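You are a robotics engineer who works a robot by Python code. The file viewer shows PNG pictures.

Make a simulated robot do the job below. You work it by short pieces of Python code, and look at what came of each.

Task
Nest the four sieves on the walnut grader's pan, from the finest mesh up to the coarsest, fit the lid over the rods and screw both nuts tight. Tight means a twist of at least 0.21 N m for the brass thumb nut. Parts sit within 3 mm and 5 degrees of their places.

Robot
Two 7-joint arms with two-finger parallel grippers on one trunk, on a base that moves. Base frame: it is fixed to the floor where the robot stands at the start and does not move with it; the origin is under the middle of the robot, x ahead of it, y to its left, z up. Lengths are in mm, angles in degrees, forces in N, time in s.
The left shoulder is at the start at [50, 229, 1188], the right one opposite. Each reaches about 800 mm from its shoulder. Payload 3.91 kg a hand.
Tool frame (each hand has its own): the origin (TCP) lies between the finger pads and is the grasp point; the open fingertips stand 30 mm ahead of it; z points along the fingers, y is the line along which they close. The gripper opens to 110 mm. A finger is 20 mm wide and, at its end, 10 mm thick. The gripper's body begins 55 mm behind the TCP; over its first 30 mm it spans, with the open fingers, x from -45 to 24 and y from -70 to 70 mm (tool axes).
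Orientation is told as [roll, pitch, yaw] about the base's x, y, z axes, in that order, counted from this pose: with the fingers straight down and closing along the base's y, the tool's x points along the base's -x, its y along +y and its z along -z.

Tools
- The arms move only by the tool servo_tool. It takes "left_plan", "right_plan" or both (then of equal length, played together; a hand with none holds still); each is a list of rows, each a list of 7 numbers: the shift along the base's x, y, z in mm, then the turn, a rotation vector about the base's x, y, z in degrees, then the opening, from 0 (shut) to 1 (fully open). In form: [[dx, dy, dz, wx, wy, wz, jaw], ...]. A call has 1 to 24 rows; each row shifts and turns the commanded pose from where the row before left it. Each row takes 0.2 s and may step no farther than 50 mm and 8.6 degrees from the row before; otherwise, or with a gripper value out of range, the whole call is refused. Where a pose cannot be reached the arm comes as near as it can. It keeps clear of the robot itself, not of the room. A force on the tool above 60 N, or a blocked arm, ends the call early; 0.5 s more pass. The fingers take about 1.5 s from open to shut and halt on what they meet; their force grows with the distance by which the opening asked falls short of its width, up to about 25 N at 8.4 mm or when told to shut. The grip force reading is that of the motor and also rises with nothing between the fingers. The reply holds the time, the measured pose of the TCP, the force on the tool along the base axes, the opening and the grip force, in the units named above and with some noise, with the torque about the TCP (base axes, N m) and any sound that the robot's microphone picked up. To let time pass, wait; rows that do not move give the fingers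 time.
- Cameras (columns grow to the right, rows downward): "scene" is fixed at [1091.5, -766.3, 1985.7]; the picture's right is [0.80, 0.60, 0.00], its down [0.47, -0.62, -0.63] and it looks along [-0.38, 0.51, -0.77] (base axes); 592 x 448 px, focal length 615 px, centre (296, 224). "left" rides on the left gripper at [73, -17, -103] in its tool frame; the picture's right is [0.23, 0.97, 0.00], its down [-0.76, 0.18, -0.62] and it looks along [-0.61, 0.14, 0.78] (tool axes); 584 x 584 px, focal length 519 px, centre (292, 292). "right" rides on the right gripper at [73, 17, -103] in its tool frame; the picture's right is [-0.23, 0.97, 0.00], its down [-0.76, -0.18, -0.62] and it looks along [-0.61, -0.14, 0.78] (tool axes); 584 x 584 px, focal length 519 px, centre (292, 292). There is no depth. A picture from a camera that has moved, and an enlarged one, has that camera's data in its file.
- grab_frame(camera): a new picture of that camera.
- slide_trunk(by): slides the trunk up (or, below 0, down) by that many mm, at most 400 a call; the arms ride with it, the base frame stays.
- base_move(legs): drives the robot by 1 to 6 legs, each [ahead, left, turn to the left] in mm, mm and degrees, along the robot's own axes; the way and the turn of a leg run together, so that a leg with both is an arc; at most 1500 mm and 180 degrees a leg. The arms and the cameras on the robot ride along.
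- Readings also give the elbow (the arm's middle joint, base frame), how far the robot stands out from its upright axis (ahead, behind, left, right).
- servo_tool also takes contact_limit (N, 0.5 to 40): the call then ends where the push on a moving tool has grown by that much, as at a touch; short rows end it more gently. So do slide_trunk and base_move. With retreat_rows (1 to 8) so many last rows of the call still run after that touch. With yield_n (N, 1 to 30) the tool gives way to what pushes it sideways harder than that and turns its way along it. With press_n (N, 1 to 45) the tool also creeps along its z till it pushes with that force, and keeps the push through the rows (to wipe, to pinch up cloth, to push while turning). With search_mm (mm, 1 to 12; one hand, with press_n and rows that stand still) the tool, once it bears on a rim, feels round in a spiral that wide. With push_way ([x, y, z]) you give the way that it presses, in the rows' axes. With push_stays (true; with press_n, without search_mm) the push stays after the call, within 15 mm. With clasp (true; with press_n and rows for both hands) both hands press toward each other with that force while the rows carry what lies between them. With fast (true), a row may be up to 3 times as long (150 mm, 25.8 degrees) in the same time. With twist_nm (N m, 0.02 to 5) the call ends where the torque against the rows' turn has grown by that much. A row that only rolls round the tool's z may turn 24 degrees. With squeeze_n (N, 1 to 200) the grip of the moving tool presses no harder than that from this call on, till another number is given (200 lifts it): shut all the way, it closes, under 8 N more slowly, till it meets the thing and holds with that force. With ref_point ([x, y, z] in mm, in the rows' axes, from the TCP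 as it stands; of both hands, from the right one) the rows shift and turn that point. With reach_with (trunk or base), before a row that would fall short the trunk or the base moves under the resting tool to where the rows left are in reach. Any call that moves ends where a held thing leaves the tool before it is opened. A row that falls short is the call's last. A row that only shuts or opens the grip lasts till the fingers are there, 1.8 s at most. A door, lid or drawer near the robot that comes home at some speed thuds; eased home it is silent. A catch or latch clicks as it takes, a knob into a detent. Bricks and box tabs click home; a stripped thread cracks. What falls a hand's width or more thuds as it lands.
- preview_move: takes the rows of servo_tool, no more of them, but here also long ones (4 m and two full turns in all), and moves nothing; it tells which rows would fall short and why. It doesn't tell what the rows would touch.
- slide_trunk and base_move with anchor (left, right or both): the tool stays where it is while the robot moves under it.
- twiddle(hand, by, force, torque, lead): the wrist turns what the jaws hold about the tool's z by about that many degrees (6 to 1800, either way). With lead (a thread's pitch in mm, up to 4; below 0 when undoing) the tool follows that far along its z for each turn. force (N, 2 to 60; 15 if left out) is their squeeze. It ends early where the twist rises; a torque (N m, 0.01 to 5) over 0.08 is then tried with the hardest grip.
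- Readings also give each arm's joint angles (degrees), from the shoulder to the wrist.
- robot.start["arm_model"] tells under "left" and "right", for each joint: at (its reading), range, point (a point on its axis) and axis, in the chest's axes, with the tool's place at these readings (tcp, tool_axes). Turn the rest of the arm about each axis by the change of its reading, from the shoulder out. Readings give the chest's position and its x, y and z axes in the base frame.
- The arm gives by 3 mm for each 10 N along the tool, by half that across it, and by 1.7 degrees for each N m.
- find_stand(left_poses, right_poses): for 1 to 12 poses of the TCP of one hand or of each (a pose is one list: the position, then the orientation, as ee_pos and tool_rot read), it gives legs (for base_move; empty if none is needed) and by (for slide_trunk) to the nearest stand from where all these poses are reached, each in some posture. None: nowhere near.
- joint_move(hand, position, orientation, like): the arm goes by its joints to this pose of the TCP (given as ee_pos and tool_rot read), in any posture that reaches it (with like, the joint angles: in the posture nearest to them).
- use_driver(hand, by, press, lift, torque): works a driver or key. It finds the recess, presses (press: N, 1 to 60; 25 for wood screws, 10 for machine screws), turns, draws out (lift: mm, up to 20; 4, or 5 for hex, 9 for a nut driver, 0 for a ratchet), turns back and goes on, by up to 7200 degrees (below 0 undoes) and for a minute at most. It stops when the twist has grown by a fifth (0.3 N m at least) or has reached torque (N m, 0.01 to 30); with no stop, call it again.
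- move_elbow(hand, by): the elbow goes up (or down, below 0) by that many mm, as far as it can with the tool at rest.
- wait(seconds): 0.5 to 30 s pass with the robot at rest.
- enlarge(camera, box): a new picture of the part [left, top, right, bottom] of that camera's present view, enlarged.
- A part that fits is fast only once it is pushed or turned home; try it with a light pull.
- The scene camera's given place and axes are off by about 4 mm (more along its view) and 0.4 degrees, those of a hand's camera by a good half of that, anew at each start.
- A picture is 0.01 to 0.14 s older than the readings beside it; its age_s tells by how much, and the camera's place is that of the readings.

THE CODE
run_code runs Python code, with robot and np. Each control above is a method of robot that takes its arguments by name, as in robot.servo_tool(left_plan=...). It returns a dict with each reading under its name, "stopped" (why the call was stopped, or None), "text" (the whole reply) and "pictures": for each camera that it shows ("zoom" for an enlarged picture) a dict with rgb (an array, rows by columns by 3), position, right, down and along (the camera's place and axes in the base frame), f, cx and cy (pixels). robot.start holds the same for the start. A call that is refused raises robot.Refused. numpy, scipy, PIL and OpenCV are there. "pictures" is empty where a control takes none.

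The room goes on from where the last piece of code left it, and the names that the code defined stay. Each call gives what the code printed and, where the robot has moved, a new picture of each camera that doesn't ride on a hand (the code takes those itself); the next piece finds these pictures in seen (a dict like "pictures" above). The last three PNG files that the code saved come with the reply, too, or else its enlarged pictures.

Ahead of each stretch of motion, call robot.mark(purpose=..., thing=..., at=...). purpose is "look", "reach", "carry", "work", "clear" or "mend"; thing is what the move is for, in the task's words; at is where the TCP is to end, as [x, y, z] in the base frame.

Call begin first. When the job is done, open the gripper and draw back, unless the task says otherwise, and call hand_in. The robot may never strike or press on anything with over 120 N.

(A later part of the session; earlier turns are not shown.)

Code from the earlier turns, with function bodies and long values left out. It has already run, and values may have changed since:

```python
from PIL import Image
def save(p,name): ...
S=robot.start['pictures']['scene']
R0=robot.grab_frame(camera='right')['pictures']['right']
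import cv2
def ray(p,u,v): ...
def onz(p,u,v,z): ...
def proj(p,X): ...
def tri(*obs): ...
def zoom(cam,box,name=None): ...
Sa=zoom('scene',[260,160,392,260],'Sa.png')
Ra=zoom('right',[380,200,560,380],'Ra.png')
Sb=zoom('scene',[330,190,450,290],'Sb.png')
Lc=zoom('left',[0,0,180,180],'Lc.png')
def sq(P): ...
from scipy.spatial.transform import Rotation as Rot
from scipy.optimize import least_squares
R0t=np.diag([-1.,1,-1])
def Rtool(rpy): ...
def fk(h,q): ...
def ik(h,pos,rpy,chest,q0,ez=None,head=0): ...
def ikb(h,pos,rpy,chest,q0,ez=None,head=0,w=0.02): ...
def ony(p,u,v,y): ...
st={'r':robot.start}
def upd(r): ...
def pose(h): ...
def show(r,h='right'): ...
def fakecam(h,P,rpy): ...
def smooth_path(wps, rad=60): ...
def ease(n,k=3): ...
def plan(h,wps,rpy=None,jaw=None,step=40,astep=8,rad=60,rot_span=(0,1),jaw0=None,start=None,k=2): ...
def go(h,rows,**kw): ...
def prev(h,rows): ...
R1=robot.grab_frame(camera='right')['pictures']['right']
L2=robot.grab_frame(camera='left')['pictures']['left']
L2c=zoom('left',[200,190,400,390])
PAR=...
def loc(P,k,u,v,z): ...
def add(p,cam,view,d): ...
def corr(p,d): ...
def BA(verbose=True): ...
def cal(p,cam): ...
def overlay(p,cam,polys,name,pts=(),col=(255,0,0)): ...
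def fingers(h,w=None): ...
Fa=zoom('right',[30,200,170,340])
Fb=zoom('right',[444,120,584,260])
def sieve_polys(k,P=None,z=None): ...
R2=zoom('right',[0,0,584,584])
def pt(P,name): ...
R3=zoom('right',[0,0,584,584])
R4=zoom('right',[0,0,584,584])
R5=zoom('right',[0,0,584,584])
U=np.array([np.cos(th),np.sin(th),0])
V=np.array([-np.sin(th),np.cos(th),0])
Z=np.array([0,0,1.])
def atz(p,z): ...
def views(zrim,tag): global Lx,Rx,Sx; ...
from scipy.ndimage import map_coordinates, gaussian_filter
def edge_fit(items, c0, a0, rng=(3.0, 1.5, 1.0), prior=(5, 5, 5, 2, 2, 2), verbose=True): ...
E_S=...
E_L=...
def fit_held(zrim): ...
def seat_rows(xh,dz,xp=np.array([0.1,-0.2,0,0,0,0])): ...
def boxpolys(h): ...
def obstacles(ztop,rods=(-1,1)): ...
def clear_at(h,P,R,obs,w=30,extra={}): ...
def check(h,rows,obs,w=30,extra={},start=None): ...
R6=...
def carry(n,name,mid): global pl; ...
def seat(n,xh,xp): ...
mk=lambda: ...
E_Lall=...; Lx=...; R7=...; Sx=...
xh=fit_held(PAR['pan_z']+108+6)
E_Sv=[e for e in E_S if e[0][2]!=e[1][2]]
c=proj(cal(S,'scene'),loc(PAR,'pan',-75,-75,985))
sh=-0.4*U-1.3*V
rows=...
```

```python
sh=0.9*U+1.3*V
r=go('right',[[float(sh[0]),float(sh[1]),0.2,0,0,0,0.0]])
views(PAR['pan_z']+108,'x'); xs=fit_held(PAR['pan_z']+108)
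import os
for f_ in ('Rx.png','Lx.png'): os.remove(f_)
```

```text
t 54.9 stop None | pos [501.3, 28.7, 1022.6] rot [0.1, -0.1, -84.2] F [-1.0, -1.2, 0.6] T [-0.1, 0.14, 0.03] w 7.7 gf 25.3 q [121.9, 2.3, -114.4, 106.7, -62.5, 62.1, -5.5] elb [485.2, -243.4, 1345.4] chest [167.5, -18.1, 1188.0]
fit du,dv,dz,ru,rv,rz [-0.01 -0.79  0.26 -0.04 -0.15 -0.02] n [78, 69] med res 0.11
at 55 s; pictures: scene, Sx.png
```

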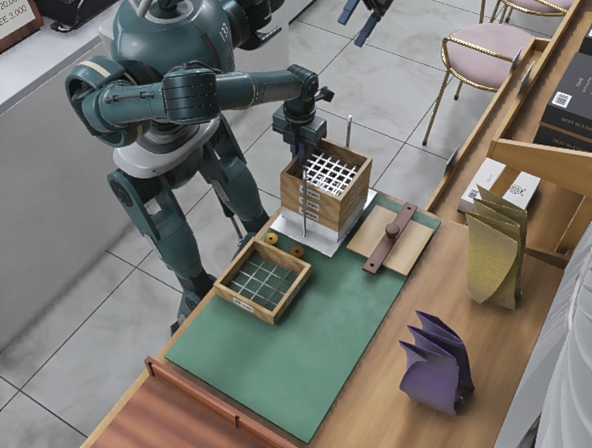

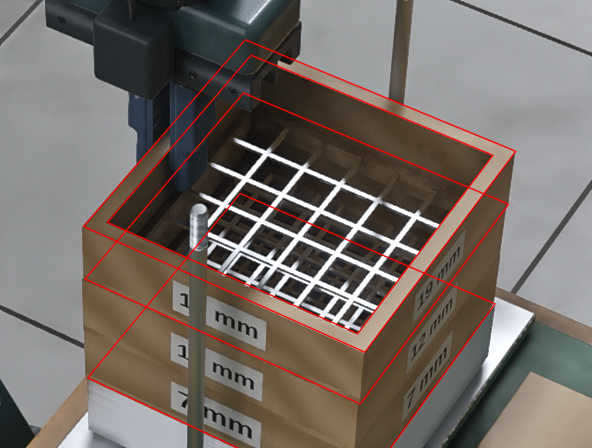

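```python
P,_=pose('right')
g=loc(PAR,'29',-70.8,0.5,PAR['zs']+4)
wps=[atz(P,1092),atz(g,1085),g+52*Z]
mk=lambda: plan('right',wps,rpy=[0,0,PAR['29_a']-90],jaw=0.25,step=40,rad=[35,90])
m=check('right',mk(),obstacles(None)); check('right',mk(),obstacles(1018)); prev('right',mk())
if m>15:
    robot.mark(purpose='clear',thing='19 mm sieve',at=atz(P,1080).tolist())
    r=go('right',[[0,0,0,0,0,0,0.25]])
    robot.mark(purpose='reach',thing='29 mm sieve',at=g.tolist())
    r=go('right',mk()); print(g)
    R8=zoom('right',[0,0,584,584]); overlay(R8,'right',sieve_polys('29')+fingers('right'),'R6.png')
    Lx=zoom('left',[90,0,420,330]); overlay(Lx,'left',sieve_polys('29')+sieve_polys('pan',z=PAR['pan_z']+108),'L6.png')
    Sx=zoom('scene',[265,135,385,231])
    x3=edge_fit([(Sx,'scene',E_S),(Lx,'left',E_Lall)],loc(PAR,'pan',0,0,PAR['pan_z']+108),PAR['pan_a'])
```

```text
clear [(43, 'cam'), (59, 'cam'), (66, 'fing'), (42, 'fing'), (39, 'fing'), (41, 'fing'), (64, 'fing'), (87, 'body'), (78, 'cam'), (71, 'cam'), (70, 'cam'), (70, 'cam')]
clear [(0, 'fing'), (0, 'fing'), (28, 'fing'), (42, 'fing'), (39, 'fing'), (41, 'fing'), (64, 'fing'), (87, 'body'), (78, 'cam'), (71, 'cam'), (70, 'cam'), (70, 'cam')]
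12 every row is in reach
t 55.7 stop None | pos [502.8, 28.2, 1022.4] rot [0.1, -0.1, -84.2] F [0.3, -0.1, -0.5] T [-0.01, 0.02, 0.0] w 27.6 gf 0.0 q [121.8, 2.3, -114.4, 106.5, -62.4, 62.2, -5.6] elb [486.3, -242.2, 1347.5] chest [167.5, -17.9, 1188.0]
t 58.6 stop None | pos [520.3, -227.0, 960.2] rot [0.1, -0.1, -84.2] F [0.3, 0.4, -0.3] T [-0.01, 0.02, -0.02] w 27.6 gf 0.1 q [113.3, 52.2, -125.2, 127.5, -88.6, 68.6, -25.2] elb [408.4, -482.0, 1256.7] chest [167.5, -18.1, 1187.9]
[ 520.23 -225.13  906.63]
fit du,dv,dz,ru,rv,rz [-0.03 -0.48  0.35 -0.   -0.04  0.03] n [70, 110] med res 0.07
at 59 s; pictures: scene, R6.png, L6.png
```

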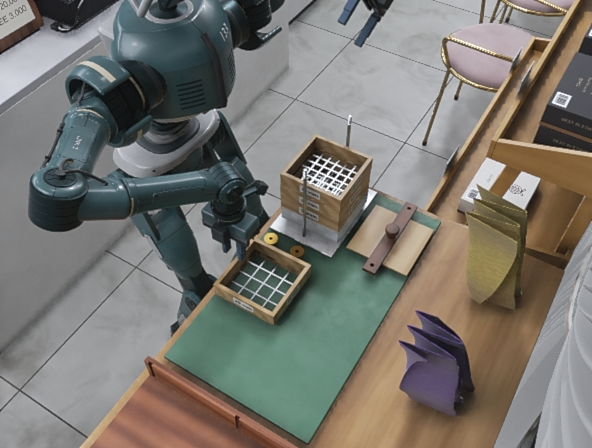

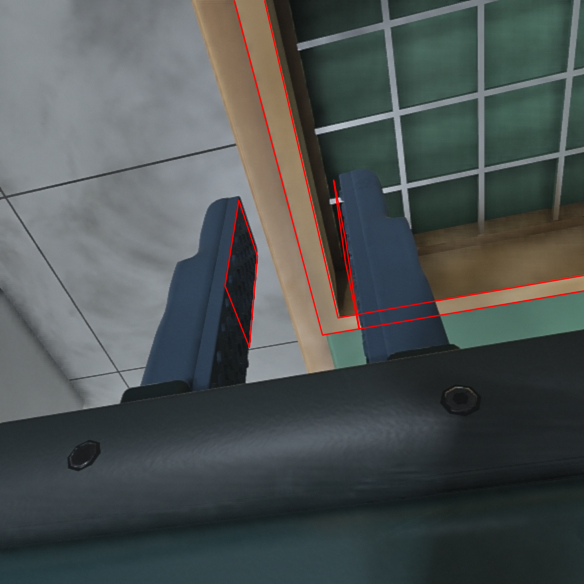

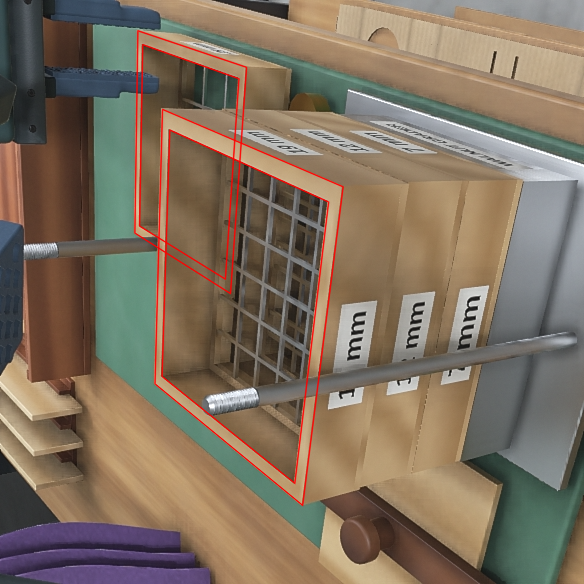

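```python
def nominal(h):
    s=1 if h=='right' else -1; sp=0.2275*s; cp=np.sqrt(1-sp*sp); a=0.6235; b=np.sqrt(1-a*a)
    return np.array([72.6,16.9*s,-103.2]), np.array([[-sp,cp,0],[-b*cp,-b*sp,-a],[-a*cp,-a*sp,b]]).T
def pose_from(p,h):
    t,B=nominal(h); R=Rot.from_matrix(np.array([p['right'],p['down'],p['along']]).T@B.T).as_matrix()
    return p['position']-R@t, Rot.from_matrix(R@R0t.T).as_euler('xyz',degrees=True)
pose_read=pose
def pose(h): return pose_from(robot.grab_frame(camera=h)['pictures'][h],h)
for p in (R0,R1,R2,R3,R4,R5,R6,R7,R8): print(*pose_from(p,'right'))
r=go('right',plan('right',[g],rpy=[0,0,PAR['29_a']-90],jaw=0.25,step=15))
assert not r['stopped'] and abs(r['right_ft_force'][2])<3
r=go('right',[[0,0,0,0,0,0,0.0]]); gz=pose('right')[0][2]-PAR['zs']; print(pose('right'),g)
assert 6<r['right_grip_width']<10
xh=carry(4,'29 mm sieve',-222*V-3*U); print(pose('right'))
```

```text
[ 289.86 -200.33 1156.25] [ 0.06 -0.05 -0.11]
[ 527.15 -322.71 1130.68] [ -0.01   0.09 -84.54]
[ 559.31 -381.28  957.19] [ -0.35   0.09 -84.49]
[ 531.8  -385.72  904.67] [  0.09  -0.   -84.19]
[ 531.69 -387.39  905.55] [  0.01  -0.04 -83.7 ]
[ 532.55 -386.34  975.99] [  0.22  -0.2  -83.67]
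[ 698.76 -207.28  951.88] [  0.24   0.12 -84.17]
[ 716.98 -374.9   956.69] [  0.21   0.28 -84.18]
[ 520.9  -225.1   956.79] [  0.15  -0.1  -84.14]
t 59.9 stop None | pos [519.1, -225.6, 909.7] rot [0.2, -0.2, -84.7] F [0.0, -0.5, 0.0] T [-0.01, 0.01, -0.02] w 27.6 gf 0.1 q [103.3, 51.5, -124.4, 125.3, -97.5, 65.9, -22.5] elb [420.5, -477.9, 1223.7] chest [167.5, -18.1, 1188.5]
t 60.6 stop None | pos [519.2, -225.6, 909.7] rot [0.1, 0.1, -84.7] F [-0.7, -0.7, -0.8] T [0.07, 0.0, -0.01] w 7.4 gf 25.3 q [103.2, 51.6, -124.4, 125.2, -97.2, 65.7, -22.9] elb [422.4, -480.8, 1223.5] chest [167.5, -18.0, 1188.5]
(array([ 520.08, -225.27,  909.07]), array([ -0.05,   0.12, -84.62])) [ 520.23 -225.13  906.63]
clear [(71, 'cam'), (71, 'cam'), (70, 'cam'), (69, 'cam'), (68, 'held'), (62, 'held'), (53, 'held'), (37, 'held'), (28, 'held'), (30, 'held'), (31, 'held'), (31, 'held'), (31, 'held'), (23, 'held'), (15, 'held'), (17, 'held'), (17, 'held')]
17 every row is in reach
t 64.4 stop None | pos [501.7, 27.8, 1078.8] rot [0.3, -0.2, -84.0] F [-0.5, -0.3, -1.0] T [-0.02, 0.08, 0.02] w 7.4 gf 24.7 q [122.1, 6.1, -105.3, 105.0, -61.0, 72.8, -6.1] elb [479.3, -261.4, 1346.1] chest [167.4, -17.1, 1187.3]
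[ 503.12   27.57 1060.33]
fit du,dv,dz,ru,rv,rz [ 0.18 -0.21  0.62 -0.31 -0.15  0.24] n [100, 78] med res 0.09
(array([ 503.02,   27.08, 1077.97]), array([  0.31,  -0.28, -83.97]))
at 64 s; pictures: scene, Sx.png, Lx.png, Rx.png
```

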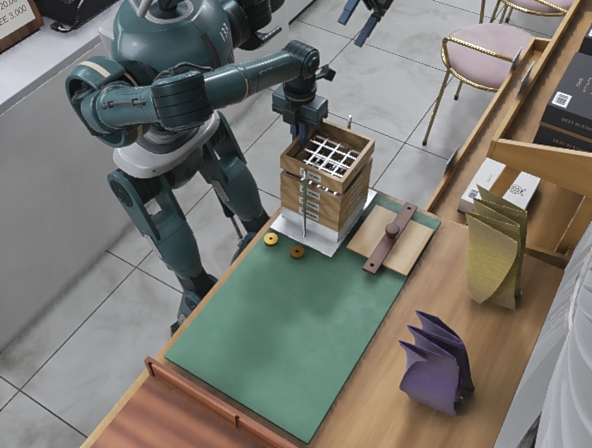

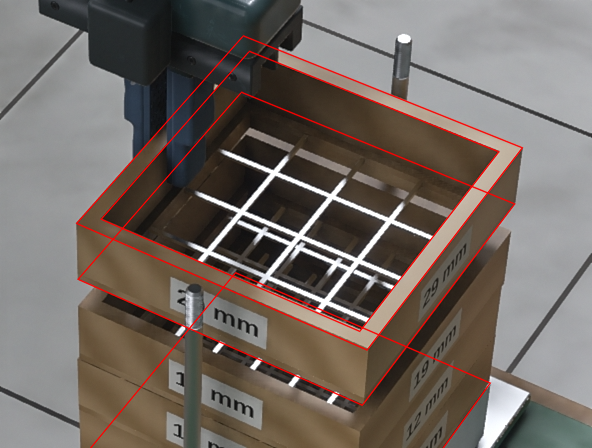

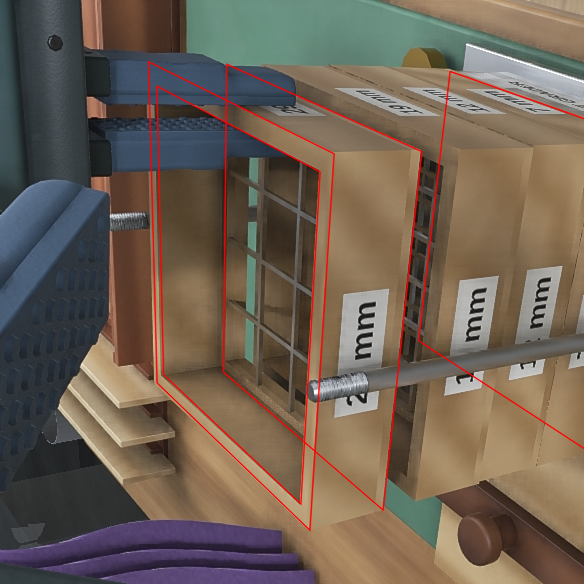

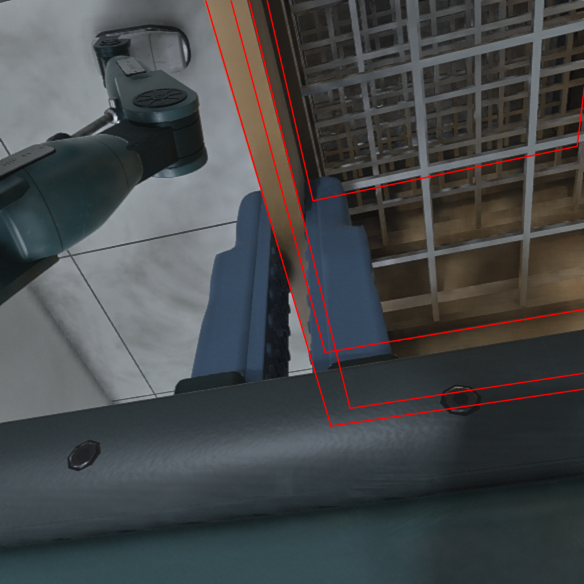

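```python
xs=seat(4,xh,[0.1,-0.3,0,0,0,0]); os.remove('Rx.png')
```

```text
t 66.0 stop None | pos [503.3, 27.9, 1060.2] rot [0.2, 0.1, -84.5] F [-0.1, -1.0, 2.5] T [-0.02, 0.14, 0.01] w 7.4 gf 24.9 q [120.6, 5.7, -106.8, 105.8, -63.0, 70.6, -4.8] elb [488.7, -260.3, 1342.0] chest [167.2, -17.1, 1187.4]
fit du,dv,dz,ru,rv,rz [ 0.41 -0.85  0.43  0.   -0.12 -0.2 ] n [81, 71] med res 0.07
at 66 s; pictures: scene, Sx.png, Lx.png
```

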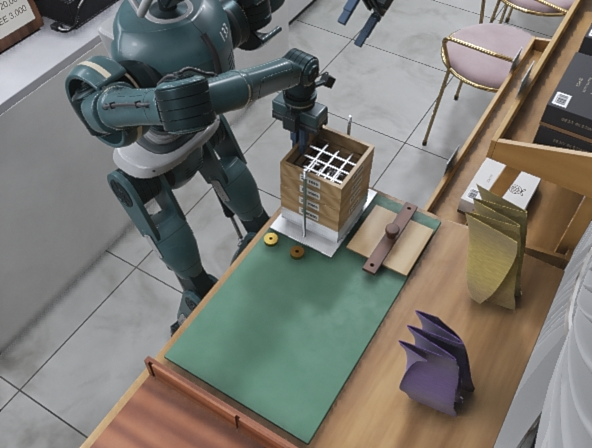

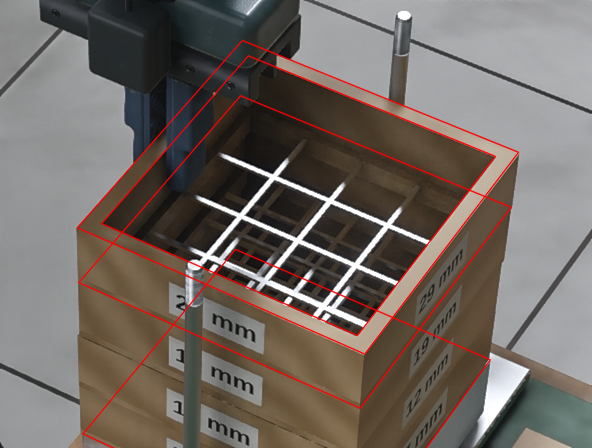

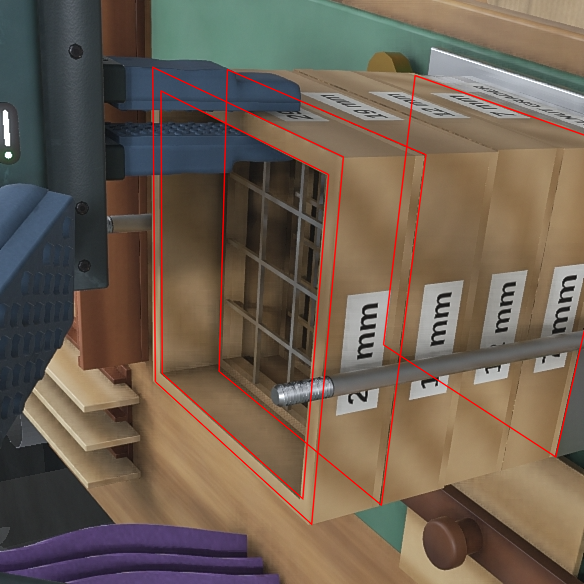

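```python
HB={'body':((-24,24),(-62,62),(-108,-55)),'box':((-46,-24),(-20,20),(-112,-70)),'cam':((57,93),(0,35),(-130,-92)),'camarm':((20,70),(-3,25),(-135,-110))}
n1=np.array([PAR['n1x'],PAR['n1y'],0]); n2=np.array([PAR['n2x'],PAR['n2y'],0]); pc=loc(PAR,'pan',0,0,0)
print((n1-pc)@U,(n1-pc)@V,(n2-pc)@U,(n2-pc)@V)
ob=obstacles(1054); chest=np.array(st['r']['chest position']); qn=st['r']['right_joint angles']
q,e,_=ikb('right',n2+893*Z,[0,0,0],chest,[103,15,-125,105,-85,55,-90]); print(q,e)
for yaw in range(-180,180,10):
    c=clear_at('right',n2+893*Z,Rtool([0,0,yaw]),ob,w=48); c.pop('wrist'); c.pop('ring'); k=min(c,key=c.get)
    c1=clear_at('right',n1+893*Z,Rtool([0,0,yaw]),ob,w=48); c1.pop('wrist'); k1=min(c1,key=c1.get)
    print(yaw,'j7',(q[6]-yaw+180)%360-180,k,round(c[k],1),'| n1',k1,round(c1[k1],1))
Sn=zoom('scene',[235,205,333,279]); 
circ=lambda c,r,z:[np.array([c[0]+r*np.cos(t),c[1]+r*np.sin(t),z]) for t in np.linspace(0,2*np.pi,48)]
overlay(Sn,'scene',[circ(n,18,z) for n in(n1,n2) for z in(PAR['zn'],861)],'Sn.png')
overlay(Ra,'right',[circ(n,18,z) for n in(n1,n2) for z in(PAR['zn'],861)],'Rn.png')
overlay(Lc,'left',[circ(n,18,z) for n in(n1,n2) for z in(PAR['zn'],861)],'Ln.png')
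```

```text
-58.15133717742046 -146.90579118186398 11.352388908061366 -146.8240163297646
[ 103.   22. -126.  101.  -83.   57. -107.] [ 506. -347. 1242.]
-180 j7 73.0 body -4.0 | n1 body 7.9
-170 j7 63.0 body -4.0 | n1 body 8.4
-160 j7 53.0 body -4.0 | n1 body 6.3
-150 j7 43.0 body -4.0 | n1 body 5.8
-140 j7 33.0 body -4.0 | n1 camarm 5.2
-130 j7 23.0 body -0.7 | n1 cam -4.0
-120 j7 13.0 cam 0.0 | n1 cam -4.0
-110 j7 3.0 cam 0.0 | n1 cam -4.0
-100 j7 -7.0 cam 0.0 | n1 cam 0.0
-90 j7 -17.0 cam 0.0 | n1 cam 0.0
-80 j7 -27.0 cam 0.0 | n1 cam 0.0
-70 j7 -37.0 camarm -4.0 | n1 cam 0.0
-60 j7 -47.0 camarm -4.0 | n1 cam 0.0
-50 j7 -57.0 camarm -4.0 | n1 cam 0.0
-40 j7 -67.0 camarm -1.7 | n1 cam 3.1
-30 j7 -77.0 cam 0.0 | n1 body 8.4
-20 j7 -87.0 cam 2.0 | n1 body 5.6
-10 j7 -97.0 body -3.3 | n1 body 6.5
0 j7 -107.0 body -4.0 | n1 body 7.9
10 j7 -117.0 body -4.0 | n1 body 8.4
20 j7 -127.0 body -4.0 | n1 body 6.3
30 j7 -137.0 body -4.0 | n1 body 5.8
40 j7 -147.0 body -4.0 | n1 body 7.4
50 j7 -157.0 body -0.7 | n1 body 14.2
60 j7 -167.0 body 6.6 | n1 box 23.0
70 j7 -177.0 box 8.3 | n1 box 22.1
80 j7 173.0 box 0.7 | n1 box 22.4
90 j7 163.0 box -0.6 | n1 box 24.2
100 j7 153.0 box 1.5 | n1 body 18.5
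110 j7 143.0 box 2.1 | n1 body 9.0
120 j7 133.0 box 1.0 | n1 body 7.9
130 j7 123.0 box -1.6 | n1 body 10.7
140 j7 113.0 box 3.3 | n1 body 11.2
150 j7 103.0 body 7.7 | n1 body 8.4
160 j7 93.0 body 4.3 | n1 body 5.6
170 j7 83.0 body -3.3 | n1 body 6.5
at 66 s; pictures: Sn.png, Rn.png, Ln.png
```

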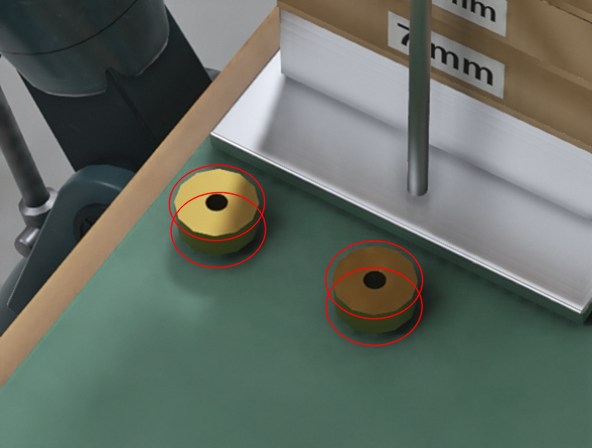

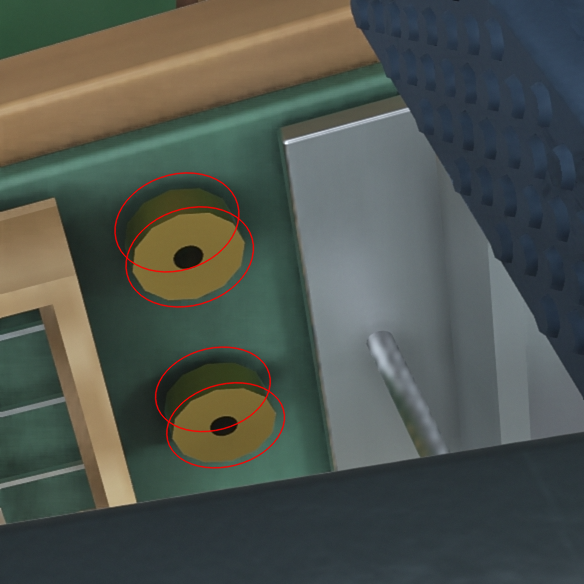

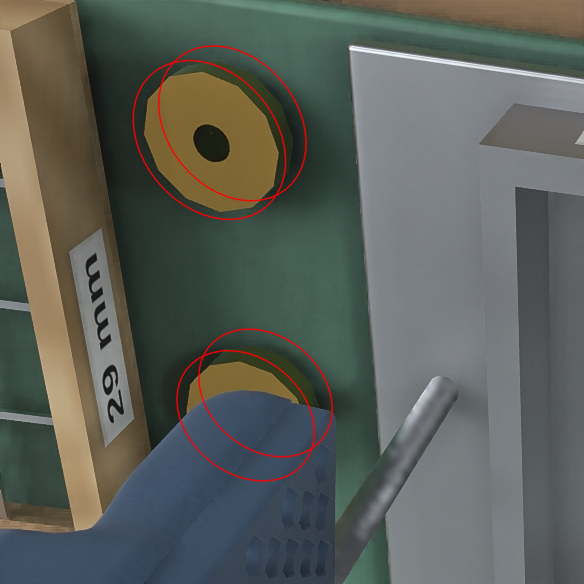

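```python
def unwarp(p,cam,c,z,half=24,res=0.1):
    xs=np.arange(-half,half,res); X,Y=np.meshgrid(xs,-xs)
    uv=proj(cal(p,cam),np.stack([c[0]+X,c[1]+Y,np.full_like(X,z)],-1))-0.5
    return cv2.remap(np.asarray(p['rgb']).astype('uint8'),uv[...,0].astype('float32'),uv[...,1].astype('float32'),cv2.INTER_CUBIC)
def nutfit(p,cam,c,z,r0=15.6,win=2.5):
    q=cal(p,cam); im=gaussian_filter(np.asarray(p['rgb']).astype(float),(0.7,0.7,0)); I0=im[...,0]-0.5*im[...,2]
    a=np.radians(np.arange(0,360,2)); rr=np.arange(r0-win,r0+win,0.05)
    uv=proj(q,np.stack([c[0]+rr[None]*np.cos(a)[:,None],c[1]+rr[None]*np.sin(a)[:,None],np.full((len(a),len(rr)),z)],-1))-0.5
    I=map_coordinates(I0,[uv[...,1],uv[...,0]],order=3); re=rr[2:-2][(I[:,:-4]-I[:,4:]).argmax(1)]
    E=np.c_[re*np.cos(a),re*np.sin(a)]
    def f(x):
        D=E-x[:2]; an=(np.degrees(np.arctan2(D[:,1],D[:,0]))-x[3]+15)%30-15
        return np.hypot(*D.T)*np.cos(np.radians(an))-x[2]
    s=min((least_squares(f,[0,0,r0,a0],loss='cauchy',f_scale=0.1) for a0 in(0,10,20)),key=lambda s:s.cost)
    return s.x.round(2),np.median(np.abs(s.fun)).round(3)
for nm,n,L_ in(('n1',n1,[(Sn,'scene'),(Ra,'right'),(Lc,'left')]),('n2',n2,[(Sn,'scene'),(Sa,'scene'),(Ra,'right')])):
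    for p,cam in L_: print(nm,cam,*nutfit(p,cam,n,PAR['zn']))
def up(p,box,k):
    q=dict(p); q['rgb']=cv2.resize(np.asarray(p['rgb']).astype('uint8')[box[1]:box[3],box[0]:box[2]],None,fx=k,fy=k,interpolation=cv2.INTER_CUBIC)
    q['f']=p['f']*k; q['cx']=(p['cx']-box[0])*k; q['cy']=(p['cy']-box[1])*k; return q
overlay(up(Ra,[110,110,330,310],4),'right',[circ(n1,15.8,z) for z in(PAR['zn'],864,861)],'Rn.png')
overlay(up(L2c,[200,260,380,400],4),'left',[circ(loc(PAR,'lid',0,0,0),r_,z) for r_,z in((15,PAR['zlk']),(15,897),(10,PAR['zlb']))],'Ln.png')
overlay(up(Sb,[230,120,390,250],4),'scene',[circ(loc(PAR,'lid',0,0,0),r_,z) for r_,z in((15,PAR['zlk']),(15,897),(10,PAR['zlb']))],'Sn.png')
```

```text
n1 scene [-0.2   0.01 15.56 20.66] 0.023
n1 right [-0.32 -0.31 15.5  20.68] 0.029
n1 left [ 0.23  0.39 15.53 -9.25] 0.019
n2 scene [ 0.36 -0.08 15.52 20.82] 0.025
n2 scene [ 0.38 -0.08 15.68 -9.2 ] 0.046
n2 right [-0.18 -0.47 15.48 20.72] 0.031
at 66 s; pictures: Rn.png, Ln.png, Sn.png
```

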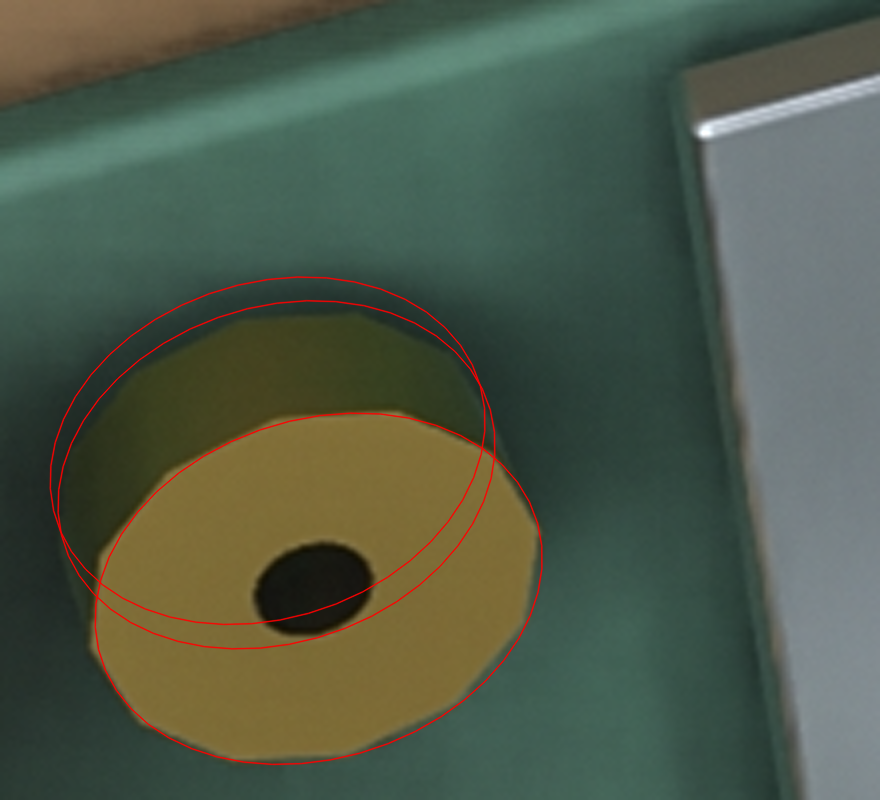

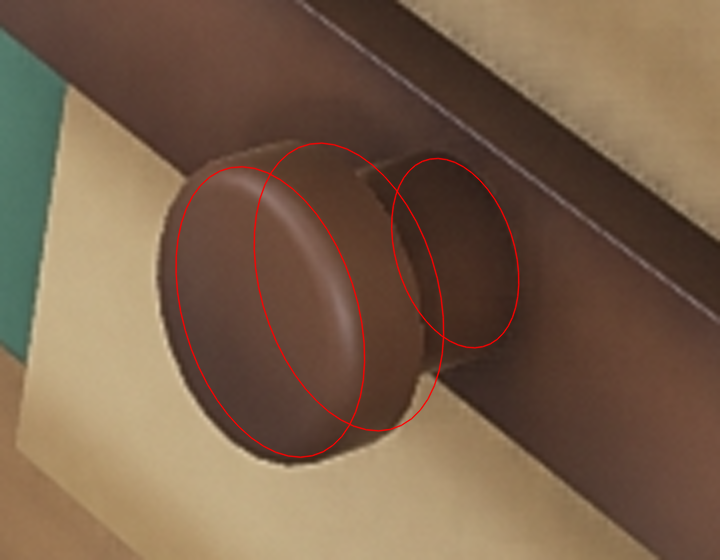

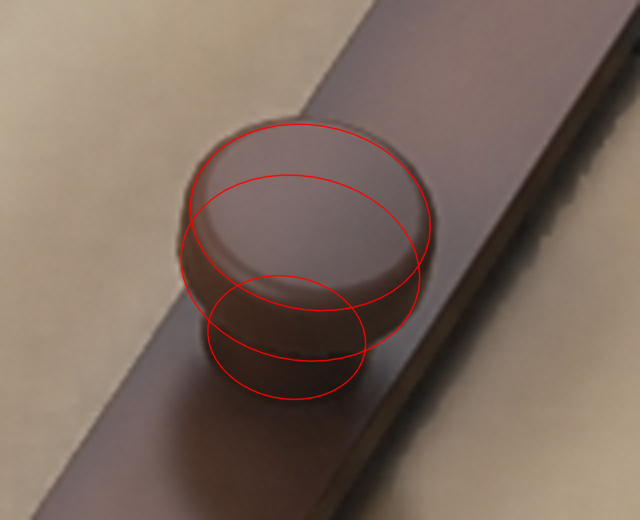

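```python
P,_=pose('right')
yawn=50.7; yt=Rtool([0,0,yawn])[:,1]
g=n2+894*Z-35.5*yt
def plan_j(rows,j0,j1,a,b):
    n=len(rows)
    for i,r_ in enumerate(rows): r_[6]=float(j0+(j1-j0)*np.clip(((i+1)/n-a)/(b-a),0,1))
    return rows
wps=[atz(P,1135),atz(P-140*V+20*U,1135),atz(g-25*V,1080),g+90*Z,g+45*Z]
mk=lambda: plan_j(plan('right',wps,rpy=[0,0,yawn],jaw=0.25,step=36,astep=8.4,rad=[35,60,60,30],rot_span=(0.08,0.86)),0.25,1.0,0.4,0.75)
m=check('right',mk()[:12],obstacles(1054),w=50); m=check('right',mk(),obstacles(1054),w=106); prev('right',mk())
```

```text
clear [(0, 'fing'), (0, 'fing'), (7, 'fing'), (27, 'fing'), (43, 'fing'), (50, 'fing'), (50, 'fing'), (38, 'fing'), (27, 'fing'), (17, 'fing'), (12, 'fing'), (13, 'fing')]
clear [(0, 'fing'), (0, 'fing'), (7, 'fing'), (27, 'fing'), (43, 'fing'), (50, 'fing'), (50, 'fing'), (38, 'fing'), (27, 'fing'), (17, 'fing'), (6, 'fing'), (-3, 'fing'), (-4, 'fing'), (1, 'fing'), (10, 'fing'), (18, 'fing'), (23, 'fing'), (20, 'fing'), (19, 'body'), (16, 'body'), (14, 'body'), (14, 'body'), (14, 'body')]
23 every row is in reach
at 66 s; pictures: scene
```

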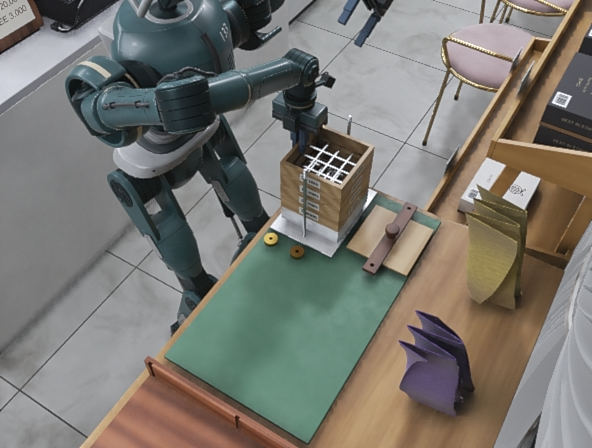

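```python
wps=[atz(P,1150),atz(g-30*V,1150),g+80*Z-6*V,g+45*Z-3*V]
mk=lambda: plan_j(plan('right',wps,rpy=[0,0,yawn],jaw=0.25,step=36,astep=8.4,rad=[45,70,25],rot_span=(0.08,0.86)),0.25,1.0,0.45,0.8)
m=check('right',mk()[3:],obstacles(1054),w=106,start=(P+np.array(mk())[:3,:3].sum(0),[0,0,-84.3+np.array(mk())[:3,5].sum()])); prev('right',mk()); print(np.array(mk())[:4])
if m>=13:
    robot.mark(purpose='clear',thing='29 mm sieve',at=atz(P,1120).tolist())
    r=go('right',[[0,0,0,0,0,0,0.25]])
    robot.mark(purpose='reach',thing='brass thumb nut',at=g.tolist())
    r=go('right',mk()); print(g)
    R9=zoom('right',[0,0,584,584]); overlay(R9,'right',[circ(n,15.8,PAR['zn']) for n in(n1,n2)]+fingers('right')+sieve_polys('pan',z=PAR['zb'])[:1],'R6.png')
    Lx=zoom('left',[60,0,390,330]); overlay(Lx,'left',sieve_polys('pan',z=PAR['pan_z']+144),'L6.png')
    Sx=zoom('scene',[245,150,385,300]); overlay(Sx,'scene',[circ(n,15.8,PAR['zn']) for n in(n1,n2)],'Sx.png')
```

```text
clear [(32, 'fing'), (52, 'fing'), (63, 'fing'), (51, 'fing'), (36, 'fing'), (30, 'fing'), (30, 'fing'), (30, 'fing'), (31, 'fing'), (28, 'fing'), (25, 'fing'), (26, 'fing'), (29, 'fing'), (25, 'fing'), (23, 'fing'), (23, 'fing'), (21, 'body'), (18, 'body'), (17, 'body'), (16, 'body')]
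23 every row is in reach
[[ 0.    0.    9.08 -0.   -0.    0.    0.25]
 [ 0.    0.   18.16 -0.   -0.    0.    0.25]
 [ 0.08 -0.12 22.7  -0.01 -0.    3.95  0.25]
 [ 2.96 -4.46 21.87 -0.02 -0.    8.09  0.25]]
t 67.2 stop None | pos [503.3, 27.8, 1060.2] rot [0.2, 0.1, -84.5] F [0.7, -0.5, -0.2] T [-0.02, 0.03, 0.04] w 27.5 gf 0.2 q [120.6, 5.8, -106.8, 105.8, -63.0, 70.6, -4.8] elb [490.6, -261.5, 1340.0] chest [167.3, -17.1, 1187.3]
t 72.2 stop None | pos [628.2, -137.2, 937.5] rot [0.2, 0.1, 50.1] F [0.3, -0.4, -0.2] T [-0.01, 0.0, -0.01] w 110.0 gf 0.0 q [90.3, 32.4, -101.2, 98.0, -91.1, 79.0, -164.7] elb [488.5, -398.1, 1183.1] chest [167.4, -17.1, 1187.5]
[ 627.04 -132.77  894.  ]
at 72 s; pictures: scene, R6.png, L6.png, Sx.png
```

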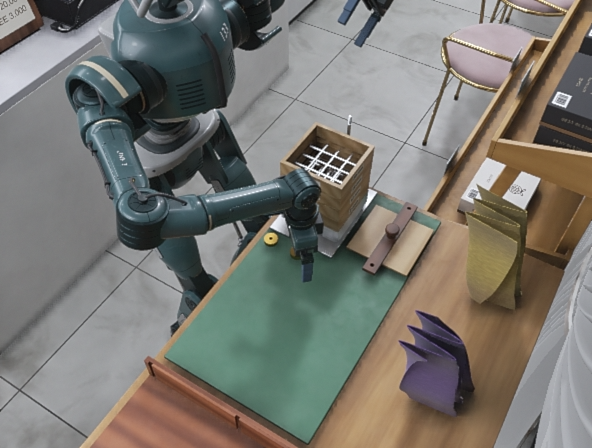

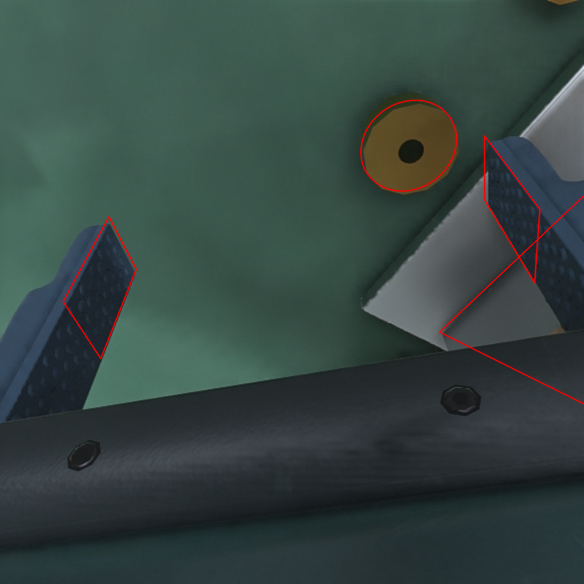

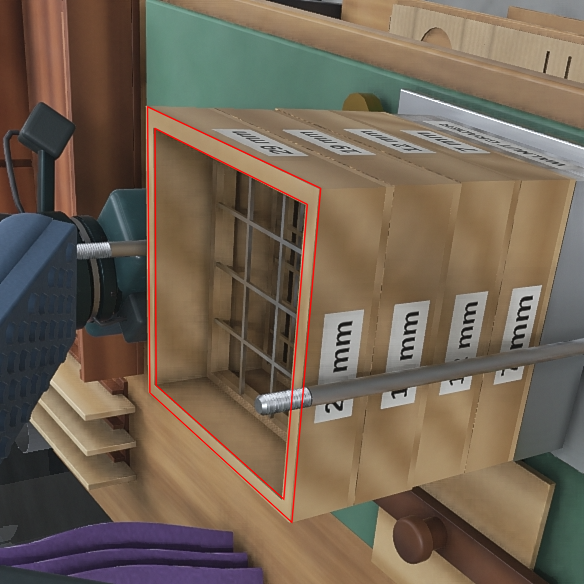

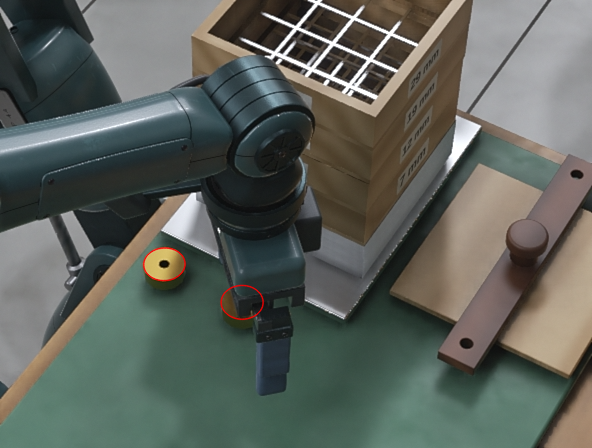

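```python
x,_=nutfit(R9,'right',n2,PAR['zn']); print(x)
nn=n2+[x[0],x[1],0]
add(R9,'right','R9',{'n2':proj(cal(R9,'right'),atz(nn,PAR['zn'])),'base +-':(362,304)})
x4=edge_fit([(zoom('scene',[265,115,385,211]),'scene',E_S[1:]),(Lx,'left',E_Lall)],loc(PAR,'pan',0,0,PAR['pan_z']+144),PAR['pan_a'])
print(pose('right'), onz(cal(R9,'right'),362,304,PAR['zb']), pt(PAR,'base +-'))
g=nn+894*Z-35.5*yt
rows=plan('right',[g+20*Z,g],rpy=[0,0,yawn],jaw=1.0,step=12,rad=8)
r=go('right',rows,contact_limit=5); print(g,pose('right'))
R10=zoom('right',[0,0,584,584]); overlay(R10,'right',[circ(n,15.8,PAR['zn']) for n in(n1,n2)]+fingers('right'),'R6.png')
Sx=zoom('scene',[245,180,365,300]); overlay(Sx,'scene',[circ(n,15.8,PAR['zn']) for n in(n1,n2)]+fingers('right'),'Sx.png')
```

```text
[ 0.32  1.6  15.49 20.45]
fit du,dv,dz,ru,rv,rz [ 0.39 -0.87  0.41 -0.02  0.   -0.2 ] n [51, 112] med res 0.08
(array([ 627.89, -136.85,  936.72]), array([ 0.29,  0.16, 50.18])) [664.24 -71.82 868.89] [666.7  -70.83 868.89]
t 74.4 stop None | pos [626.3, -129.7, 895.5] rot [-0.4, -0.1, 50.7] F [0.4, 0.3, 0.6] T [0.02, 0.03, -0.04] w 110.0 gf 0.0 q [87.0, 30.4, -104.6, 96.4, -95.0, 74.2, -163.7] elb [491.5, -387.8, 1168.2] chest [167.4, -17.0, 1187.7]
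[ 627.36 -131.17  894.  ] (array([ 625.76, -130.14,  895.17]), array([-0.51, -0.25, 50.82]))
at 74 s; pictures: scene, R6.png, Sx.png
```

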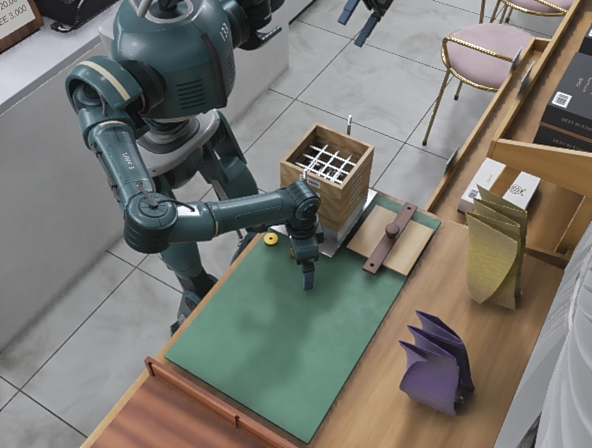

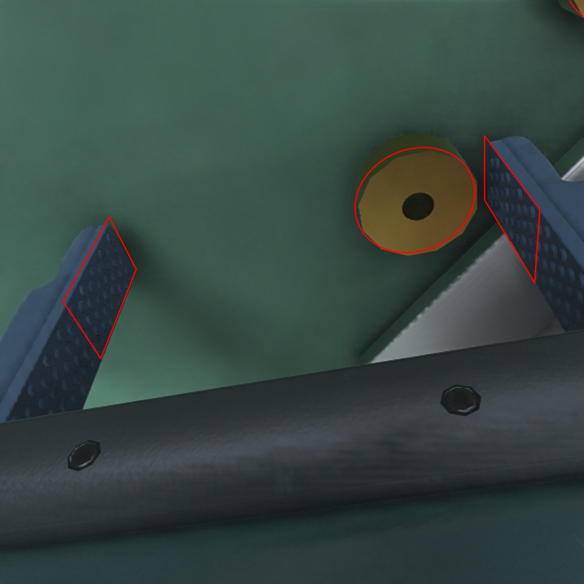

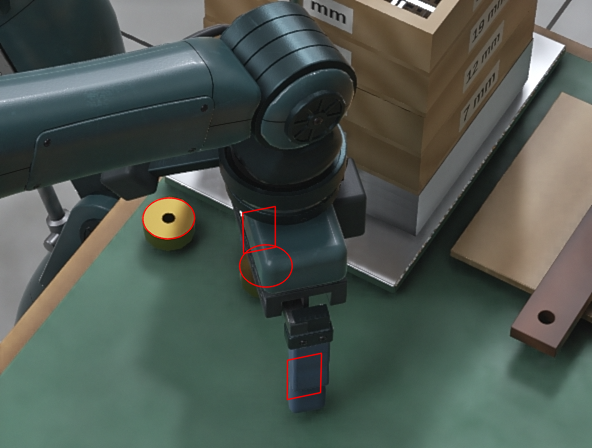

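```python
def tool_of(p,h,X):
    P,rp=pose_from(p,h); return Rtool(rp).T@(X-P)
x,_=nutfit(R10,'right',n2,PAR['zn']); print(x)
print('nut in tool',tool_of(R10,'right',atz(n2+[x[0],x[1],0],PAR['zn'])))
def on_tool_z(p,h,u,v,z):
    P,rp=pose_from(p,h); R=Rtool(rp); o,d=ray(cal(p,h),u,v); o=R.T@(o-P); d=R.T@d; return o+d*(z-o[2])/d[2]
for z in (28,30):
    print(z,[on_tool_z(p,'right',u,v,z) for p,u,v in((Fa,329,97),(Fa,440,310),(Fb,184,91),(Fb,184,364))])
a=up(R6,[200,150,400,290],4); save(a,'a.png')
b=zoom('right',[340,110,540,310],'b.png')
```

```text
[ 0.04  1.49 15.46 -9.23]
nut in tool [ 0.05 33.91 17.02]
28 [array([  8.93, -54.95,  28.  ]), array([-10.56, -55.01,  28.  ]), array([ 9.02, 55.38, 28.  ]), array([-11.41,  55.41,  28.  ])]
30 [array([  7.95, -56.02,  30.  ]), array([-11.83, -56.07,  30.  ]), array([ 8.04, 55.96, 30.  ]), array([-12.7 ,  55.99,  30.  ])]
at 74 s; pictures: a.png, b.png
```

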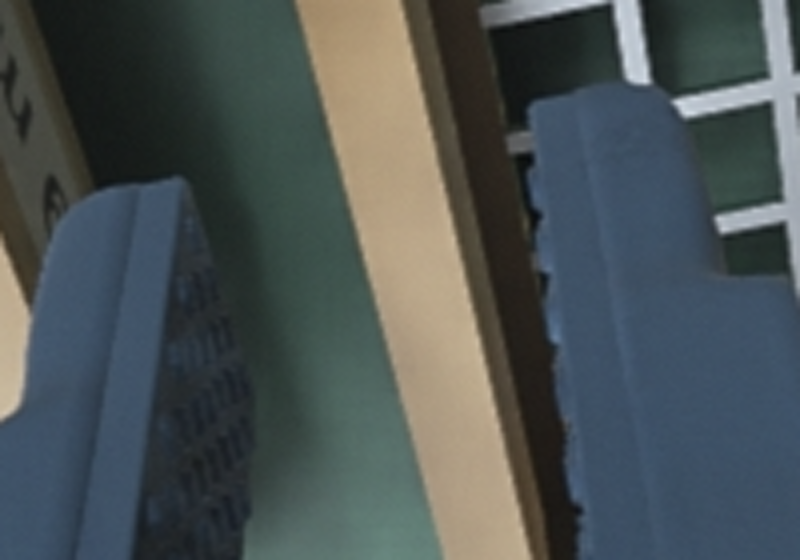

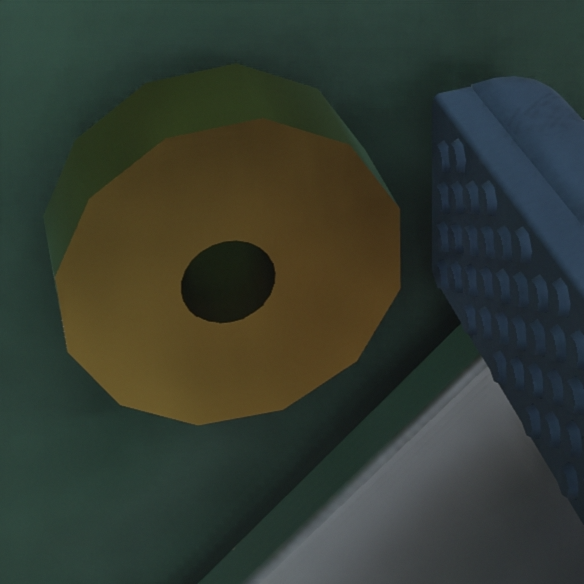

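```python
for z in (28,30): print(z,[on_tool_z(a,'right',u,v,z) for u,v in((180,175),(530,99))])
xt=Rtool([0,0,yawn])[:,0]
sh=1.4*xt-0.6*Z
r=go('right',[[float(sh[0]),float(sh[1]),float(sh[2]),0.1,0.4,0,1.0],[0,0,0,0,0,0,0.0]])
R11=zoom('right',[0,0,584,584],'R6.png'); R11z=zoom('right',[190,130,390,330],'b.png')
P,_=pose('right'); x,e=nutfit(R11z,'right',P,PAR['zn'],win=4); print(x,e,'nut in tool',tool_of(R11z,'right',atz(P+[x[0],x[1],0],PAR['zn'])))
FLa=zoom('left',[0,100,140,240]); FLb=zoom('left',[430,190,570,330])
Image.fromarray(np.hstack([FLa['rgb'],FLb['rgb']]).astype('uint8')).save('FL.png')
```

```text
28 [array([  9.04, -12.6 ,  28.  ]), array([ 9.13, 12.94, 28.  ])]
30 [array([  8.06, -13.03,  30.  ]), array([ 8.15, 12.88, 30.  ])]
t 76.0 stop None | pos [626.1, -132.1, 894.6] rot [0.2, 0.1, 51.2] F [-0.6, 0.1, 0.1] T [0.02, -0.03, 0.0] w 31.1 gf 25.5 q [86.8, 30.6, -104.5, 96.2, -94.4, 74.4, -164.8] elb [491.8, -386.3, 1169.6] chest [167.3, -17.1, 1187.7]
[ 0.5   0.92 15.47 14.3 ] 0.019 nut in tool [-1.07  0.13 16.95]
at 76 s; pictures: scene, R6.png, b.png, FL.png
```

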